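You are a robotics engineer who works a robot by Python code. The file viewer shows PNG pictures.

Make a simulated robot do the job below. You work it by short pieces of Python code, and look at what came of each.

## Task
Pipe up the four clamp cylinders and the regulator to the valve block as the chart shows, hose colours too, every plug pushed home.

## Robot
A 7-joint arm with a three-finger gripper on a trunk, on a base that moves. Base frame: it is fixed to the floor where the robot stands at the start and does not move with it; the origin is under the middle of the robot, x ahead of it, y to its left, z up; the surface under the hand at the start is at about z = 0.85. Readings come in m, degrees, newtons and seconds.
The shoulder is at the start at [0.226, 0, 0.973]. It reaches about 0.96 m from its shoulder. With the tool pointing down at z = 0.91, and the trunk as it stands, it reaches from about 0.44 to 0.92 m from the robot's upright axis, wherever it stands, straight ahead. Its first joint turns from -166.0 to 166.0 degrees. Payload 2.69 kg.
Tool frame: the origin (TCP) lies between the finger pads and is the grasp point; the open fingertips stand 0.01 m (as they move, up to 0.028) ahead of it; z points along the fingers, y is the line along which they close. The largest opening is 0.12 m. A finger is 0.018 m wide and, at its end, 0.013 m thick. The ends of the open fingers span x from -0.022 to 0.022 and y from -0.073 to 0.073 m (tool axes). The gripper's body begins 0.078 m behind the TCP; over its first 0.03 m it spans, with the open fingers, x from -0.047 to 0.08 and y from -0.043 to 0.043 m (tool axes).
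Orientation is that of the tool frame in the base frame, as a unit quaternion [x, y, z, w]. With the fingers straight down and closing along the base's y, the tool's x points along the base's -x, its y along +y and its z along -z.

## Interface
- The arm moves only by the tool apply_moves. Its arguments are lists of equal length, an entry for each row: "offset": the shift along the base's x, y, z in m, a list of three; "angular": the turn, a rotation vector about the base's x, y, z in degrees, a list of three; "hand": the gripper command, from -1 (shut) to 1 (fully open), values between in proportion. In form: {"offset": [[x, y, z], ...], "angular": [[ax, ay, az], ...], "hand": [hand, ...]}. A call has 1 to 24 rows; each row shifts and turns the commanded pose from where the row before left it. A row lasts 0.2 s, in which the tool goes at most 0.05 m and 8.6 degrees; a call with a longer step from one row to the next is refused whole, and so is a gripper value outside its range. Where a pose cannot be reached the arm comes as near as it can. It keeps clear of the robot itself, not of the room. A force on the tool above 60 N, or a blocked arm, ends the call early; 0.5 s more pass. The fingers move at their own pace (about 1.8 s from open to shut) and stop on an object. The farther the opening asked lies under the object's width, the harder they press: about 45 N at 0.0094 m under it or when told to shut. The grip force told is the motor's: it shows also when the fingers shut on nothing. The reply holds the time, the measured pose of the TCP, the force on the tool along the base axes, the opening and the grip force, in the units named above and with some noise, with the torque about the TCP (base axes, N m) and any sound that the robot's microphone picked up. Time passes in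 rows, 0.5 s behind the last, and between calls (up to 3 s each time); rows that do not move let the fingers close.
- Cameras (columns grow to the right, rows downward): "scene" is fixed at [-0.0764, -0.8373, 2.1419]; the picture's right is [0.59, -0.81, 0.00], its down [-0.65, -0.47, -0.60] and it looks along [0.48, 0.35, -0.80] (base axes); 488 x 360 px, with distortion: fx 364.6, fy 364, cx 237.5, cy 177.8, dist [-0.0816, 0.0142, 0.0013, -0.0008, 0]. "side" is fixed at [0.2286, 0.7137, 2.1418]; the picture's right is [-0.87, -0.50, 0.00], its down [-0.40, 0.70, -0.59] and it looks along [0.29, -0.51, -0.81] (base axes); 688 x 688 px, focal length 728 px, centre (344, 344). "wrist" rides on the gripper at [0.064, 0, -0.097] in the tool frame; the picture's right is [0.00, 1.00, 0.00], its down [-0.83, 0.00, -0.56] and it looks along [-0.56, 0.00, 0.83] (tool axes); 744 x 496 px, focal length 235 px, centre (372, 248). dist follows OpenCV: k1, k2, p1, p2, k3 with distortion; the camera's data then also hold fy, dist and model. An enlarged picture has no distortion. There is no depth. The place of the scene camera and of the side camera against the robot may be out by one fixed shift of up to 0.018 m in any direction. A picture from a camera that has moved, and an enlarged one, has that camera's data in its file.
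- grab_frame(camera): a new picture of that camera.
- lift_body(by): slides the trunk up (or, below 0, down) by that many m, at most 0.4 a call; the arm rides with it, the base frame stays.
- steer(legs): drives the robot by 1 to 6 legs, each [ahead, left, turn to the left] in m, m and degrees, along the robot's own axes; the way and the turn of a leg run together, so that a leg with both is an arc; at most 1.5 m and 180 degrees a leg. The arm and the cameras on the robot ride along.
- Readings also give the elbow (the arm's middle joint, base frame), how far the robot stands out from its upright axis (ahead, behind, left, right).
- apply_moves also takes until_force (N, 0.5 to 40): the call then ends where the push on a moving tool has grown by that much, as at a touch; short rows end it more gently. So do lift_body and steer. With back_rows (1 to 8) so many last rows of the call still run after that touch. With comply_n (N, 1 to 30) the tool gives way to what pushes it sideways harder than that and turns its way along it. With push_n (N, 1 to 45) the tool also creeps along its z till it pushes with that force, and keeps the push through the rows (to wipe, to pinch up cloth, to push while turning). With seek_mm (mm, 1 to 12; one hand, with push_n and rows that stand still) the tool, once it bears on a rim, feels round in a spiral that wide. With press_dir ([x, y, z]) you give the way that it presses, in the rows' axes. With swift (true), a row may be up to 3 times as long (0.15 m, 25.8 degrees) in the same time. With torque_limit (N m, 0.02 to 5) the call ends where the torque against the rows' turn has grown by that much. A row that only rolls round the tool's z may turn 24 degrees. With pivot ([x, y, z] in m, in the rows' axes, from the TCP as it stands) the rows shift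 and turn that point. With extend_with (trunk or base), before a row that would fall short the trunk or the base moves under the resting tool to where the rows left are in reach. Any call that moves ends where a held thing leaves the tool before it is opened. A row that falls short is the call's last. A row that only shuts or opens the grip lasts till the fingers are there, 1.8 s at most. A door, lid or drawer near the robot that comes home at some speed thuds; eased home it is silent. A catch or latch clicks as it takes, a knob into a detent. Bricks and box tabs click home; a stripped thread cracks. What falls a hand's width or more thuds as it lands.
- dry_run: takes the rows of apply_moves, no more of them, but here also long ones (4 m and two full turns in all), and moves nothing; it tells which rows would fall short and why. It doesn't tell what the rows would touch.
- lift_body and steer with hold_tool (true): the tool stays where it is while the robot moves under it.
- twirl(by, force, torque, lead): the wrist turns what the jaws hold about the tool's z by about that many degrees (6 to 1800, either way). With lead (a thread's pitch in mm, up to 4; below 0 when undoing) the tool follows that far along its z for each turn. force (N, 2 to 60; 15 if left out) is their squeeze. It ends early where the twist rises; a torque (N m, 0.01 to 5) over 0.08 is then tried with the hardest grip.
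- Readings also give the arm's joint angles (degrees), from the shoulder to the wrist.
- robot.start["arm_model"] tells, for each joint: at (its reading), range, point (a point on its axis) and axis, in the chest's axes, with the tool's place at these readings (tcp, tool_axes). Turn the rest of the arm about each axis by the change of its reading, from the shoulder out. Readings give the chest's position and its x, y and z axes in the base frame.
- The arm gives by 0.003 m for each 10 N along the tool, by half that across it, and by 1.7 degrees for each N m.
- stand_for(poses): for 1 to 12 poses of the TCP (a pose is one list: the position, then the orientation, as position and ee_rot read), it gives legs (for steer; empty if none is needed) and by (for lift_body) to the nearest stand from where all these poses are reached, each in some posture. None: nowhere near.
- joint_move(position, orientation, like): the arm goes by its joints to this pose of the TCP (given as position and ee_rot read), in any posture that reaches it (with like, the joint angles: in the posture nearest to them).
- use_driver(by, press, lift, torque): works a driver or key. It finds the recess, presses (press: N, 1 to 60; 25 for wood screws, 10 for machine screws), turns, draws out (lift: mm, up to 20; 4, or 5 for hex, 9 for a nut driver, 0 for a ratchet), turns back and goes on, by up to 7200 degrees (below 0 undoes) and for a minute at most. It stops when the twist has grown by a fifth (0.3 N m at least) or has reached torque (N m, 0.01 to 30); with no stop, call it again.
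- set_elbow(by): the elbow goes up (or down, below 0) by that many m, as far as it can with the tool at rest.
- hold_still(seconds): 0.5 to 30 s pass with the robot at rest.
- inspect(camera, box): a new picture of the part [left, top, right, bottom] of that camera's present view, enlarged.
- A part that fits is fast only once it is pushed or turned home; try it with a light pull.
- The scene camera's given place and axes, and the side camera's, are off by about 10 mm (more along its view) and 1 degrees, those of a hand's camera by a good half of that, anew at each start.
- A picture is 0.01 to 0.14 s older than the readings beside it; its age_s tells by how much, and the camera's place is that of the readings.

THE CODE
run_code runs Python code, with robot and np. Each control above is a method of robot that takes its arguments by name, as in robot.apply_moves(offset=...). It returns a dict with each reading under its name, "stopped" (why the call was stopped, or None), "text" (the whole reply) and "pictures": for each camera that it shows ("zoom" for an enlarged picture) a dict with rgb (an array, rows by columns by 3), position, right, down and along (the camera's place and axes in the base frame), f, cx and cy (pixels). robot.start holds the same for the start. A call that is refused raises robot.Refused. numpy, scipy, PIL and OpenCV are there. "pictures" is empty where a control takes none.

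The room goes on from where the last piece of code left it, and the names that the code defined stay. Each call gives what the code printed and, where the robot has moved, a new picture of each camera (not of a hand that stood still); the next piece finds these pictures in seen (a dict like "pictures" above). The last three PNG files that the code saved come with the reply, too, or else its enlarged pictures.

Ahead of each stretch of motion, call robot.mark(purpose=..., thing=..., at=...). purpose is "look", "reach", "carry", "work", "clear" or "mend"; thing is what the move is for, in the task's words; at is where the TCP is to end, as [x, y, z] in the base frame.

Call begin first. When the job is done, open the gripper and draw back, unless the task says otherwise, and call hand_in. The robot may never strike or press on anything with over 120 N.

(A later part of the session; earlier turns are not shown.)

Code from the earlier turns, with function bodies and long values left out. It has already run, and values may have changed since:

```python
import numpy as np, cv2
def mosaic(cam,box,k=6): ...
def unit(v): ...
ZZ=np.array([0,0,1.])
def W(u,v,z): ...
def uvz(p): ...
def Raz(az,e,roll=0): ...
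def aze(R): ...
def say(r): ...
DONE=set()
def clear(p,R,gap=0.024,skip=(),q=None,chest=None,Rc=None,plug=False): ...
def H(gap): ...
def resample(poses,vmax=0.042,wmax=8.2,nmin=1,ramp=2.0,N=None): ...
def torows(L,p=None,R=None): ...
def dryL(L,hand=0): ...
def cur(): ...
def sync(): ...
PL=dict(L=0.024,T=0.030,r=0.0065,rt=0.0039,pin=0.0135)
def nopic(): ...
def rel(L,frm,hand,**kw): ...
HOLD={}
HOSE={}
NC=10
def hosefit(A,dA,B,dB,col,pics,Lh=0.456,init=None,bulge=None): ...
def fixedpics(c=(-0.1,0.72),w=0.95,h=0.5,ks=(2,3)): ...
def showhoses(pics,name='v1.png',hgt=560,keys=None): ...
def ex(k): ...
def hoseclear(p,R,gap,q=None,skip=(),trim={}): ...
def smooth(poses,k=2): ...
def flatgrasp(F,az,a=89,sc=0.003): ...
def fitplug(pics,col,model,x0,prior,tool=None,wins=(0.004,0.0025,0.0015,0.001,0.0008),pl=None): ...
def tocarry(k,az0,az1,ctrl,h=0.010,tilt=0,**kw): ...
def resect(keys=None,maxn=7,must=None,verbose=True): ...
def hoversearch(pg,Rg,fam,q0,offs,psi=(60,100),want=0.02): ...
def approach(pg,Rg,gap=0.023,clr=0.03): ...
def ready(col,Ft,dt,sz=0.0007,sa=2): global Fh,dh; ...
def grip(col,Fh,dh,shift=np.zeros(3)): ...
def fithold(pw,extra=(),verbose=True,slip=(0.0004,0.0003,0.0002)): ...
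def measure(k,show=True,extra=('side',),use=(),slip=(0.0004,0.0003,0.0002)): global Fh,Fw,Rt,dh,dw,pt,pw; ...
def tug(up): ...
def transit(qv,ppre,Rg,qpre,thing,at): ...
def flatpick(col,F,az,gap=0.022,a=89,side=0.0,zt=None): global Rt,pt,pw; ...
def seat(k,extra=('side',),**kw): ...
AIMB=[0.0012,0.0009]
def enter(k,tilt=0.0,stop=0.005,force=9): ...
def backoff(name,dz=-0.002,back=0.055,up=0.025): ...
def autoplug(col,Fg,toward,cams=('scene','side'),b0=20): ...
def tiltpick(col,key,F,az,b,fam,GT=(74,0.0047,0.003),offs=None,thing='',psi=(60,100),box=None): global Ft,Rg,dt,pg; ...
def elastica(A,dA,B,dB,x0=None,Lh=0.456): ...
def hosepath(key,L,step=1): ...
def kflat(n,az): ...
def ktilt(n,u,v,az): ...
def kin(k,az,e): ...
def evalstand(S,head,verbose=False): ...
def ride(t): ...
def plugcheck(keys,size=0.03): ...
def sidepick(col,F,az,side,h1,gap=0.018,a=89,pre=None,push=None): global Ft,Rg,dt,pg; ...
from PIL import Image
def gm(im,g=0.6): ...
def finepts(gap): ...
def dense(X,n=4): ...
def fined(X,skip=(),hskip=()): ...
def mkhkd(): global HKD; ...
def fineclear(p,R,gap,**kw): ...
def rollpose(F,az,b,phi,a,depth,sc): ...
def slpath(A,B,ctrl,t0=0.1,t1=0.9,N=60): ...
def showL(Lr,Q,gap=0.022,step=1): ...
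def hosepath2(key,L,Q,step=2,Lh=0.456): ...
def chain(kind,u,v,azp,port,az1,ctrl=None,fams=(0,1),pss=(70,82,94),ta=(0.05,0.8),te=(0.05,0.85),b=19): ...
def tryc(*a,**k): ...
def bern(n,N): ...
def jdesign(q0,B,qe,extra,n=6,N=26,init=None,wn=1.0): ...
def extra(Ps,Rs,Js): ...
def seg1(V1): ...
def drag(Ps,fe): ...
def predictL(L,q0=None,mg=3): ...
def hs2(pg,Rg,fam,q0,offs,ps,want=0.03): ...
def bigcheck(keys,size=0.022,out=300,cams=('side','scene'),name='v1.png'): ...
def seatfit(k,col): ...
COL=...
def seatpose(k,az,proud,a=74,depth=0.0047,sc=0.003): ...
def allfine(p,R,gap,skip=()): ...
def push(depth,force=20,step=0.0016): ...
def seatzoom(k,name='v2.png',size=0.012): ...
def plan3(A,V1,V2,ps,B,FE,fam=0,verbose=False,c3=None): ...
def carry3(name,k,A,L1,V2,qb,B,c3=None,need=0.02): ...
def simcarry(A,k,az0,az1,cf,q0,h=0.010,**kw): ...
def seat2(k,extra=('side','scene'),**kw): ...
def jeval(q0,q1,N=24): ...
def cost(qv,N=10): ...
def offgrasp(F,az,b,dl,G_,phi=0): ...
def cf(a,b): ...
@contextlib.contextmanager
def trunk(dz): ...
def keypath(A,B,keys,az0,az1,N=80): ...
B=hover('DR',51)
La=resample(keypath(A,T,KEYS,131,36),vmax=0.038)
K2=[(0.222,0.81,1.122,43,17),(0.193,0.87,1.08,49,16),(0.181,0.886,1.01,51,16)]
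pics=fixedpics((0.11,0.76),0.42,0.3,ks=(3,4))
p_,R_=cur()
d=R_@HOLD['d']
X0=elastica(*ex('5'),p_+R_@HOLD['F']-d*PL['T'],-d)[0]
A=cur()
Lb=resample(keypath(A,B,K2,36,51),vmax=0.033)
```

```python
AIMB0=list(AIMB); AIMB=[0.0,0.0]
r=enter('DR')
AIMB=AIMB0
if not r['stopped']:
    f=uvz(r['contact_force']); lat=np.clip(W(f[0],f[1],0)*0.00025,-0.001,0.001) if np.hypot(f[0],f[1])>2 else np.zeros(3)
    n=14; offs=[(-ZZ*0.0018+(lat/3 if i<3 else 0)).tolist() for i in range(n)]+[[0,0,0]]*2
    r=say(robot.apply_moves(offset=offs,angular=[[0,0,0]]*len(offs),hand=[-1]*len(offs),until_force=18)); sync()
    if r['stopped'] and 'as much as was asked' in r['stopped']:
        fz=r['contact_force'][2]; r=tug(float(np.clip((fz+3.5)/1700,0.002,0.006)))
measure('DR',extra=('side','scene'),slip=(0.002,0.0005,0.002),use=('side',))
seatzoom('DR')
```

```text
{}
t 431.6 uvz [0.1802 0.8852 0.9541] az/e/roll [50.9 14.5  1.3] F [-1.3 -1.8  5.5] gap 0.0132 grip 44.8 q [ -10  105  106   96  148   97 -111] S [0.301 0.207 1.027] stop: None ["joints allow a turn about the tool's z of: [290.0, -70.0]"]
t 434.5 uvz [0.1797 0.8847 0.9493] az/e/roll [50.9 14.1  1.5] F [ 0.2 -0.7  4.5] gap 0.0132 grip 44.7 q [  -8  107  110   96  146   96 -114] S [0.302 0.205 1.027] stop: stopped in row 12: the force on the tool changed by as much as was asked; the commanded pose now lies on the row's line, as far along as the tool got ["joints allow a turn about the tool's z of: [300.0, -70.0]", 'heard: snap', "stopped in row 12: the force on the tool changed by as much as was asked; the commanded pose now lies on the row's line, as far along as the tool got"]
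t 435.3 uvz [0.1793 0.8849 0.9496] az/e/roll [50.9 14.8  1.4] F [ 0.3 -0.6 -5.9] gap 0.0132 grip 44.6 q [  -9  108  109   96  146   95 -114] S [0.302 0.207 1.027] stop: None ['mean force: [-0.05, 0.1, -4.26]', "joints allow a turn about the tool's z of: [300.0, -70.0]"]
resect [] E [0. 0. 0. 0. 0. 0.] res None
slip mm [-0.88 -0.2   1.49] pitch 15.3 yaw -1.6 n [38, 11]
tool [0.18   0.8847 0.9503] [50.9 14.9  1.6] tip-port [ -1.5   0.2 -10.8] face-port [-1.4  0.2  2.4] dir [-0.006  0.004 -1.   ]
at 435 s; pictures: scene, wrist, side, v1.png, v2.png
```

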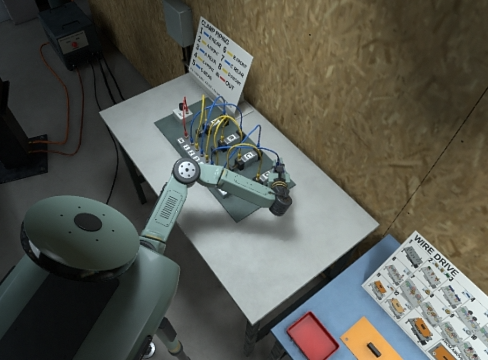

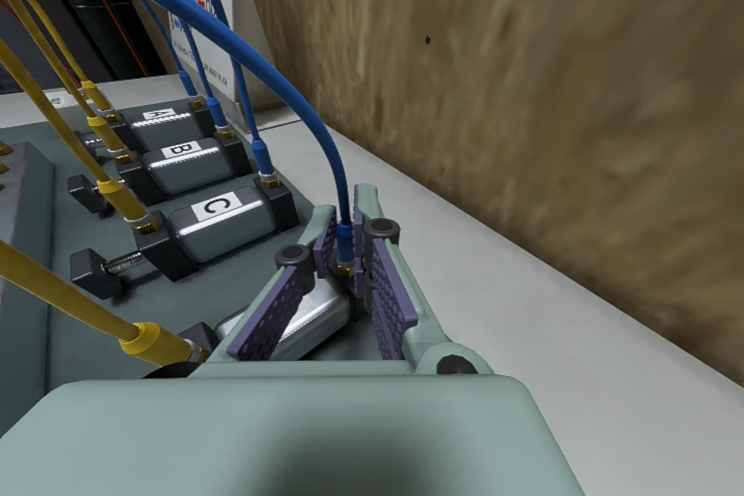

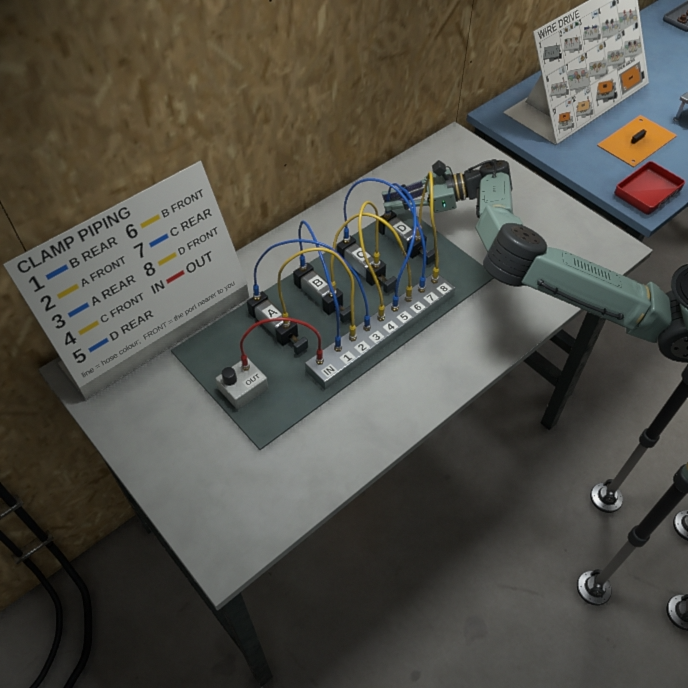

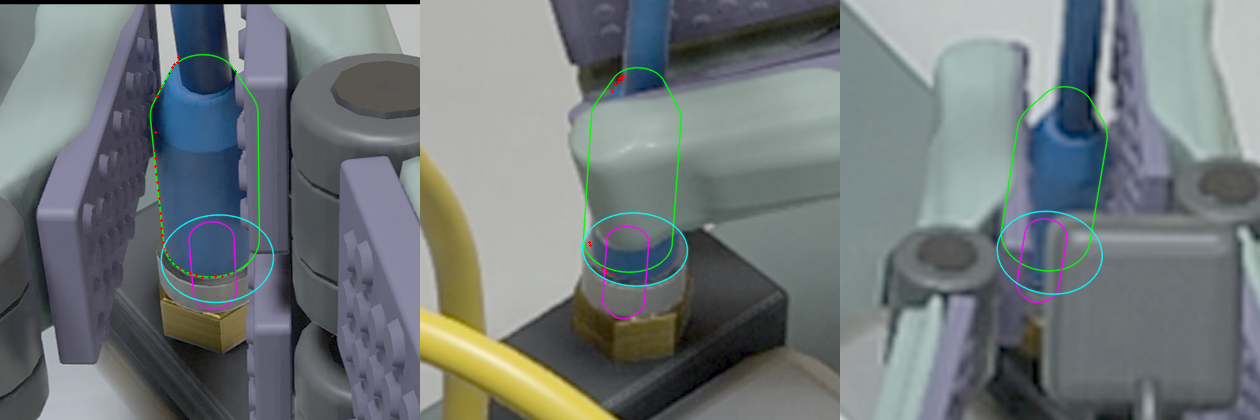

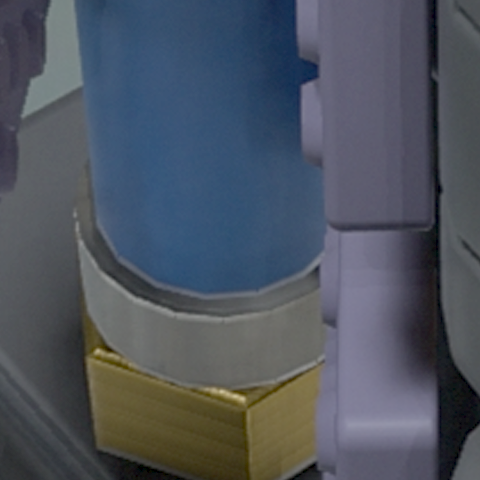

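```python
DONE.add('DR')
pics=fixedpics((0.08,0.78),0.36,0.3,ks=(3,4))
HOSE['5']=hosefit(*ex('5'),*ex('DR'),'b',pics,bulge=W(0.02,-0.02,0)); mkhkd()
A=cur(); hz=unit(A[1][:,2]*[1,1,0])
Ce=(W(0.40,0.68,1.01),Raz(35,42))
KEYS=[tuple(uvz(A[0]-hz*0.045+ZZ*0.004))+(51,15),tuple(uvz(A[0]-hz*0.11+ZZ*0.02+W(0.005,0.005,0)))+(48,20)]
Le=resample(keypath(A,Ce,KEYS,51,35),vmax=0.035); Qe=predictL(Le); n=len(Le)
gaps=[0.021 if np.linalg.norm(p-A[0])<0.12 else None for p,R in Le]; k0=gaps.index(None)
gaps=[0.021]*k0+list(np.linspace(0.021,0.12,n-k0+1)[1:])
for (p,R),q,g in zip(Le,Qe,gaps):
    c=clear(p,R,g,(),q); k=min(c,key=lambda k:c[k][0]); print(uvz(p).round(3),np.round(aze(R)),q.round().astype(int),round(g,3),k,c[k],hoseclear(p,R,g,q))
t_=dryL(Le); print(t_); nopic()
```

```text
[0.186 0.879 0.95 ] [51. 15.  1.] [  -8  108  109   97  145   97 -114] 0.021 fing (-1, 'pDR') (6, 'fing', '5')
[0.206 0.863 0.952] [51. 15.  1.] [  -8  108  108  100  144  100 -116] 0.021 fing (11, 'pDR') (16, 'fing', '5')
[0.233 0.844 0.958] [50. 16.  1.] [  -7  109  106  103  142  104 -116] 0.021 fing (42, 'pDR') (49, 'fing', '5')
[0.261 0.826 0.967] [49. 19.  1.] [  -6  110  103  107  138  105 -116] 0.021 fing (56, 'pDF') (62, 'fing', '8')
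[0.288 0.805 0.975] [47. 22.  1.] [  -6  110   99  110  134  107 -116] 0.035 fing (70, 'pDF') (74, 'fing', '8')
[0.313 0.782 0.983] [45. 26.  1.] [  -6  111   95  113  130  109 -115] 0.049 fing (91, 'pDF') (94, 'fing', '8')
[0.337 0.759 0.99 ] [43. 29.  0.] [  -6  111   91  116  125  111 -115] 0.063 fing (108, 'table') (120, 'fing', '8')
[0.359 0.734 0.997] [40. 33.  0.] [  -6  111   87  118  120  112 -115] 0.078 fing (114, 'table') (144, 'elb', '8')
[0.38  0.708 1.004] [38. 37.  0.] [  -5  112   83  120  113  112 -116] 0.092 fing (120, 'table') (150, 'elb', '8')
[0.395 0.687 1.008] [36. 41.  0.] [  -5  113   80  122  108  112 -116] 0.106 fing (124, 'table') (154, 'elb', '8')
[0.4  0.68 1.01] [35. 42.  0.] [  -5  113   79  122  107  112 -116] 0.12 fing (126, 'table') (155, 'elb', '8')
every row is in reach
at 435 s; pictures: scene, wrist, side, n.png
```

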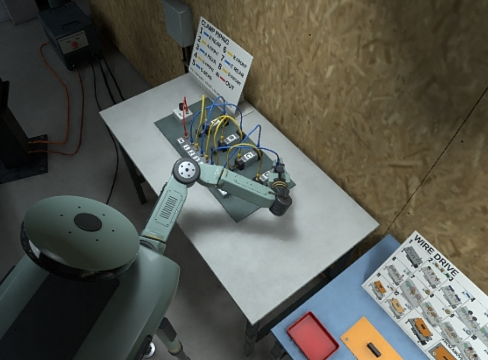

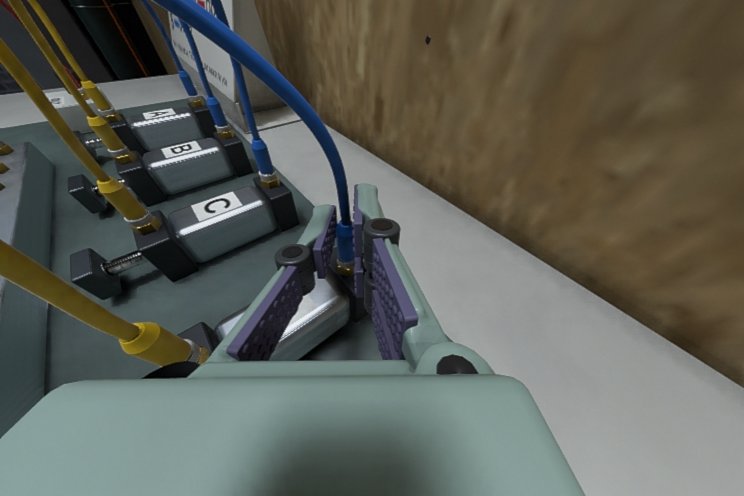

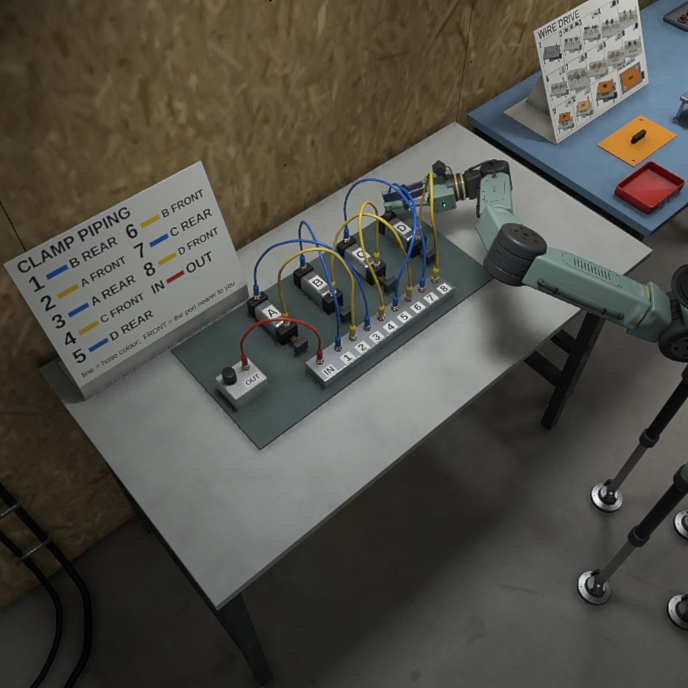

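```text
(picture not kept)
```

```python
Ce=(W(0.39,0.68,1.01),Raz(28,40))
Le=resample(keypath(A,Ce,KEYS,51,28),vmax=0.035); n=len(Le)
k0=[np.linalg.norm(p-A[0])<0.12 for p,R in Le].index(False)
gaps=[0.021]*k0+list(np.linspace(0.021,0.12,n-k0+1)[1:])
t_=dryL(Le); print(t_)
robot.mark(purpose='clear',thing='blue hose at D REAR',at=Le[-1][0].tolist())
off,ang=torows(Le); off=[[0,0,-0.002],[0,0,0]]+off; ang=[[0,0,0]]*2+ang
hand=[-1,H(0.021)]+[float(min(1,H(g))) for g in gaps]; hand[-1]=1.0
r=say(robot.apply_moves(offset=off,angular=ang,hand=hand)); sync()
COL.update({'5':'b','DR':'b','8':'y','DF':'y'})
for k in ['IN','1','2','3','4','5','6','7','8','OUT','AF','AR','BF','BR','CF','CR','DF','DR']:
    print(k,COL[k],seatfit(k,COL[k]))
nopic()
```

```text
every row is in reach
t 438.6 uvz [0.3879 0.6796 1.0094] az/e/roll [28.1 40.   0. ] F [-1.  -0.4  0.3] gap 0.12 grip 0.0 q [ -10  110   76  128  112  110 -110] S [0.303 0.206 1.028] stop: None ["joints allow a turn about the tool's z of: [280.0, -60.0]"]
IN r (array([ 0.1, -0.4,  0.6]), [71, 83])
1 b (array([ 0. , -0.2,  0.6]), [73, 79])
2 y (array([0.1, 0.4, 0.4]), [73, 78])
3 b (array([0.1, 0.3, 0.4]), [72, 76])
4 y (array([-0.1,  0.2,  0.3]), [74, 77])
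5 b (array([ 0.1, -0.3,  0.6]), [75, 75])
6 y (array([-0.3, -0.1,  1. ]), [74, 75])
7 b (array([0.1, 0.4, 0.4]), [75, 74])
8 y (array([-0. , -0.1,  0.4]), [79, 73])
OUT r (array([ 0. , -0.1,  0.5]), [71, 85])
AF y (array([0.1, 0.3, 0.4]), [62, 51])
AR b (array([ 0.6, -0.1,  0.2]), [76, 82])
BF y (array([0.4, 0.4, 0.8]), [45, 81])
BR b (array([ 0. , -0. ,  0.5]), [83, 50])
CF y (array([-0.3, -0. ,  0.8]), [78, 77])
CR b (array([-0.1, -0. ,  1.1]), [79, 69])
DF y (array([ 0.2, -0.7,  1. ]), [52, 75])
DR b (array([-0.1, -0.2,  0.4]), [81, 75])
at 439 s; pictures: scene, wrist, side, n.png
```

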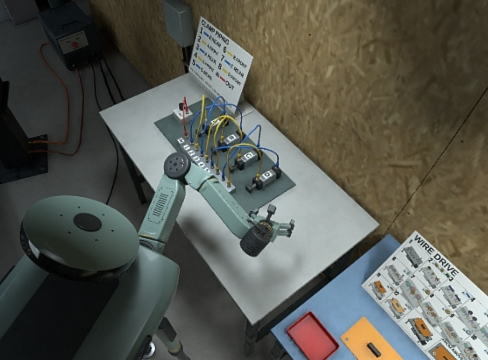

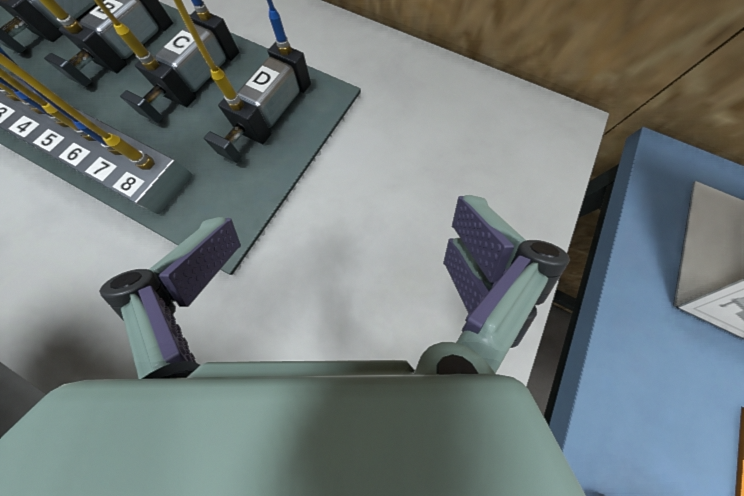

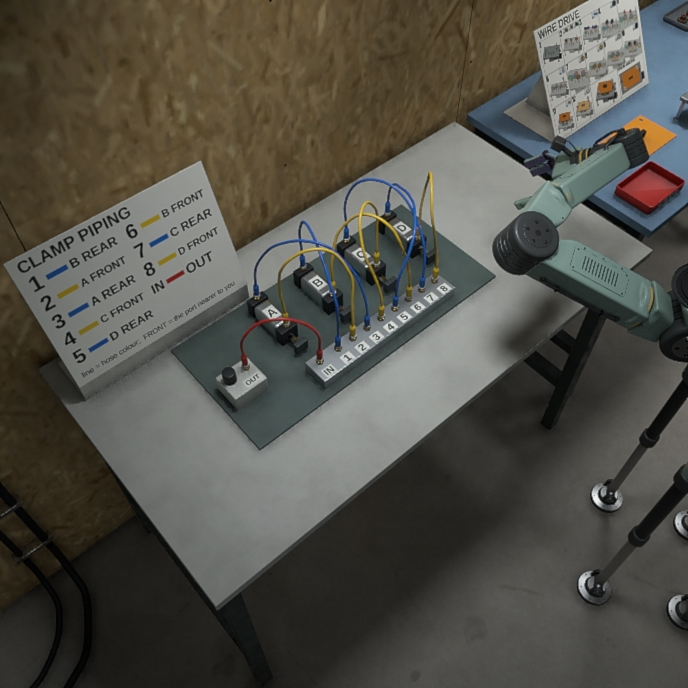

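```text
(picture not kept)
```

```python
bigcheck(['IN','1','2','3','4','5','6','7','8'],size=0.017,out=200,name='v1.png')
bigcheck(['OUT','AF','AR','BF','BR','CF','CR','DF','DR'],size=0.017,out=200,name='v2.png')
p=mosaic('side',[0,140,510,460],3); Image.fromarray(gm(p['rgb'],0.75)).resize((1400,int(1400*p['rgb'].shape[0]/p['rgb'].shape[1]))).save('v3.png')
```

```text
at 439 s; pictures: v1.png, v2.png, v3.png
```

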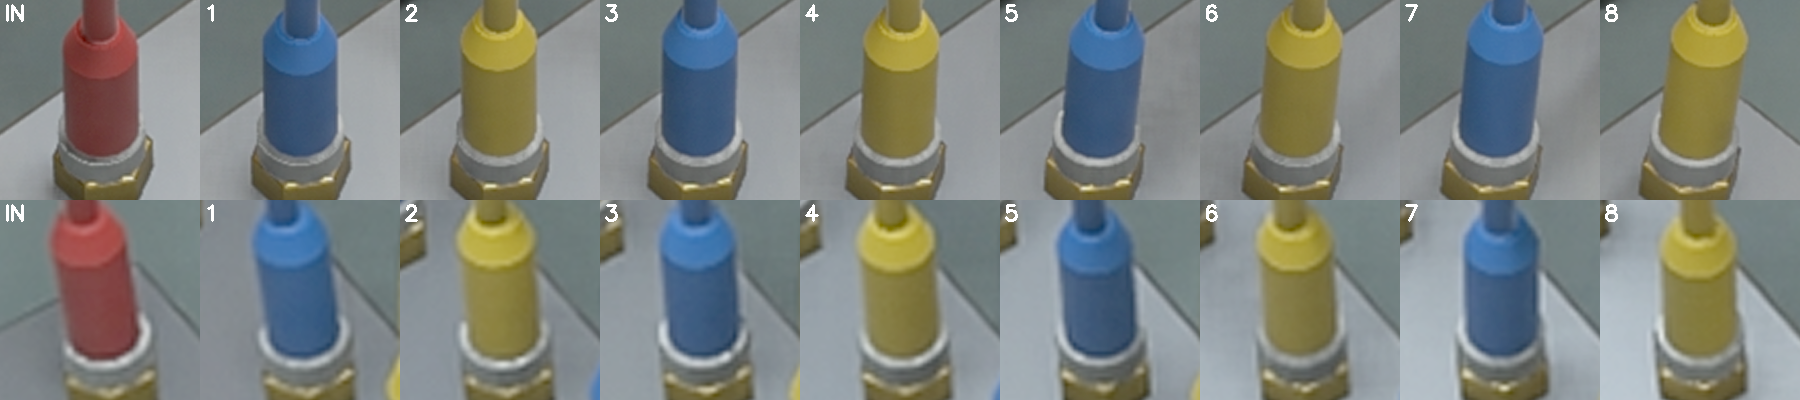

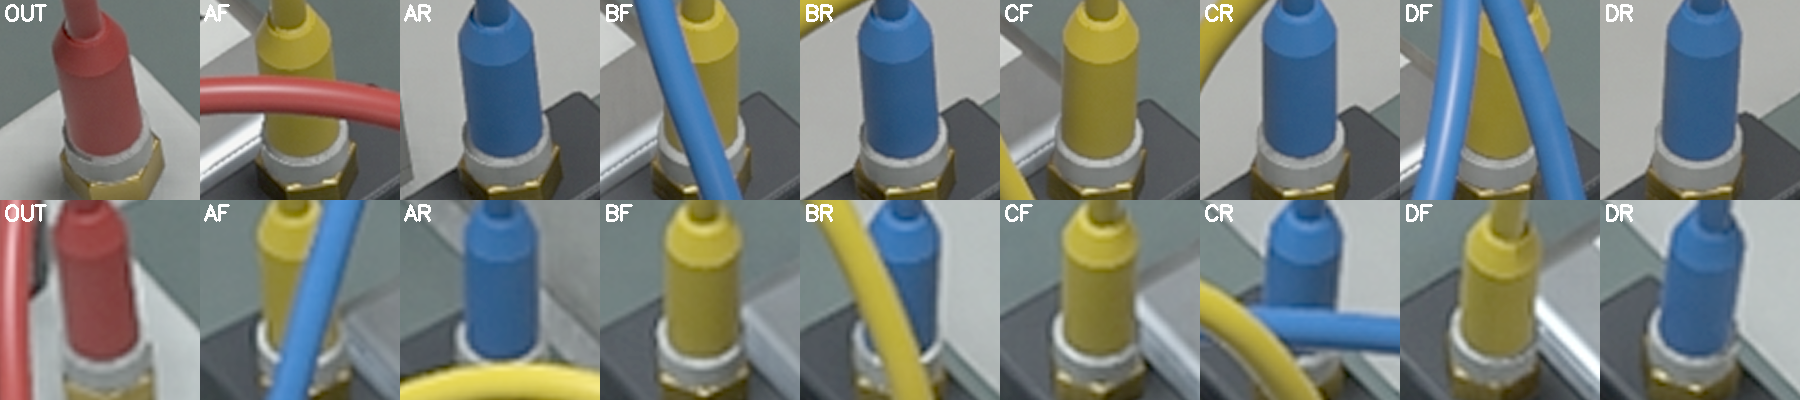

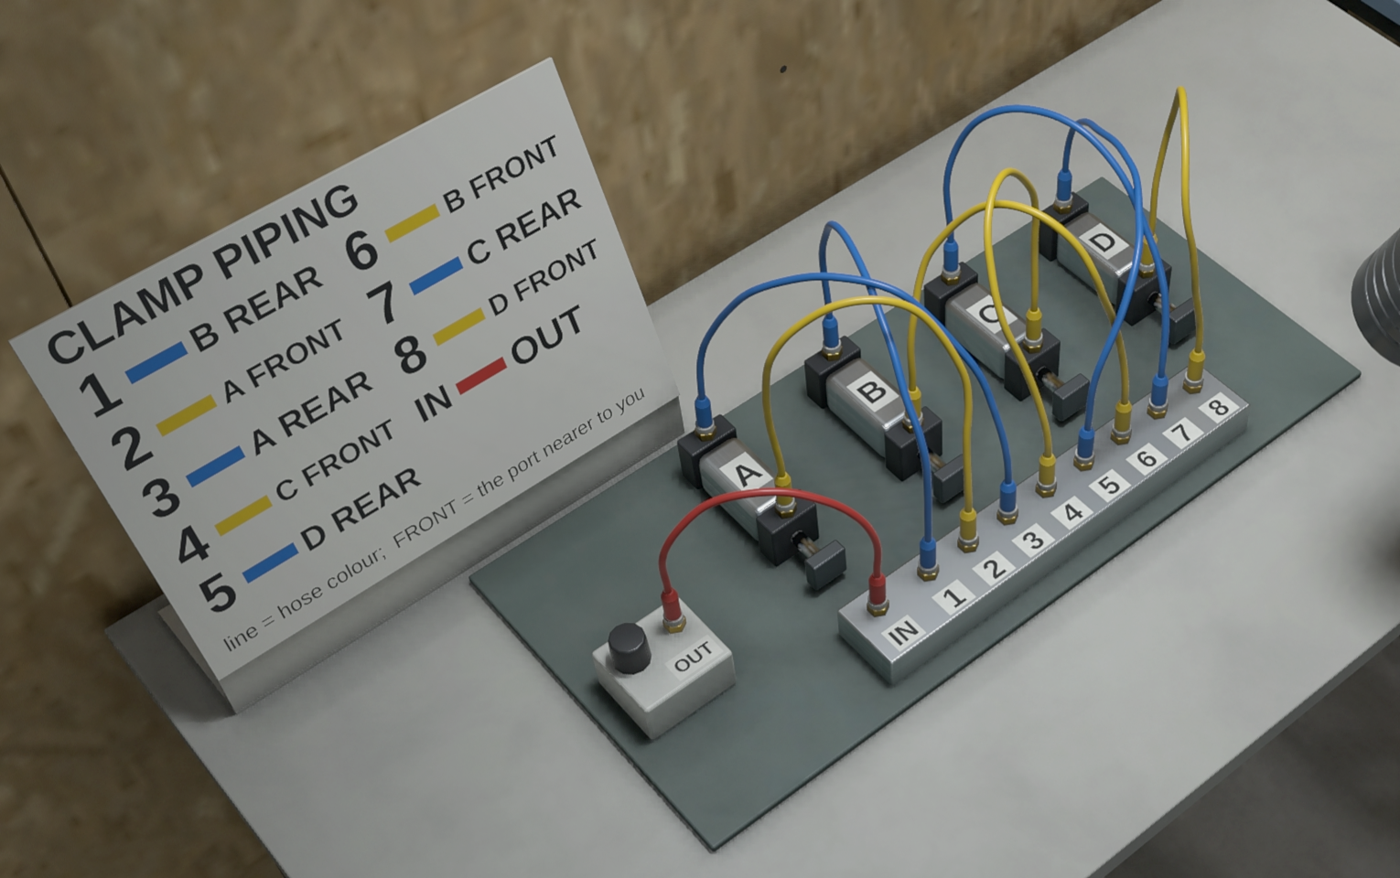

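Request:
hand_in()

```text
Handed in.
```

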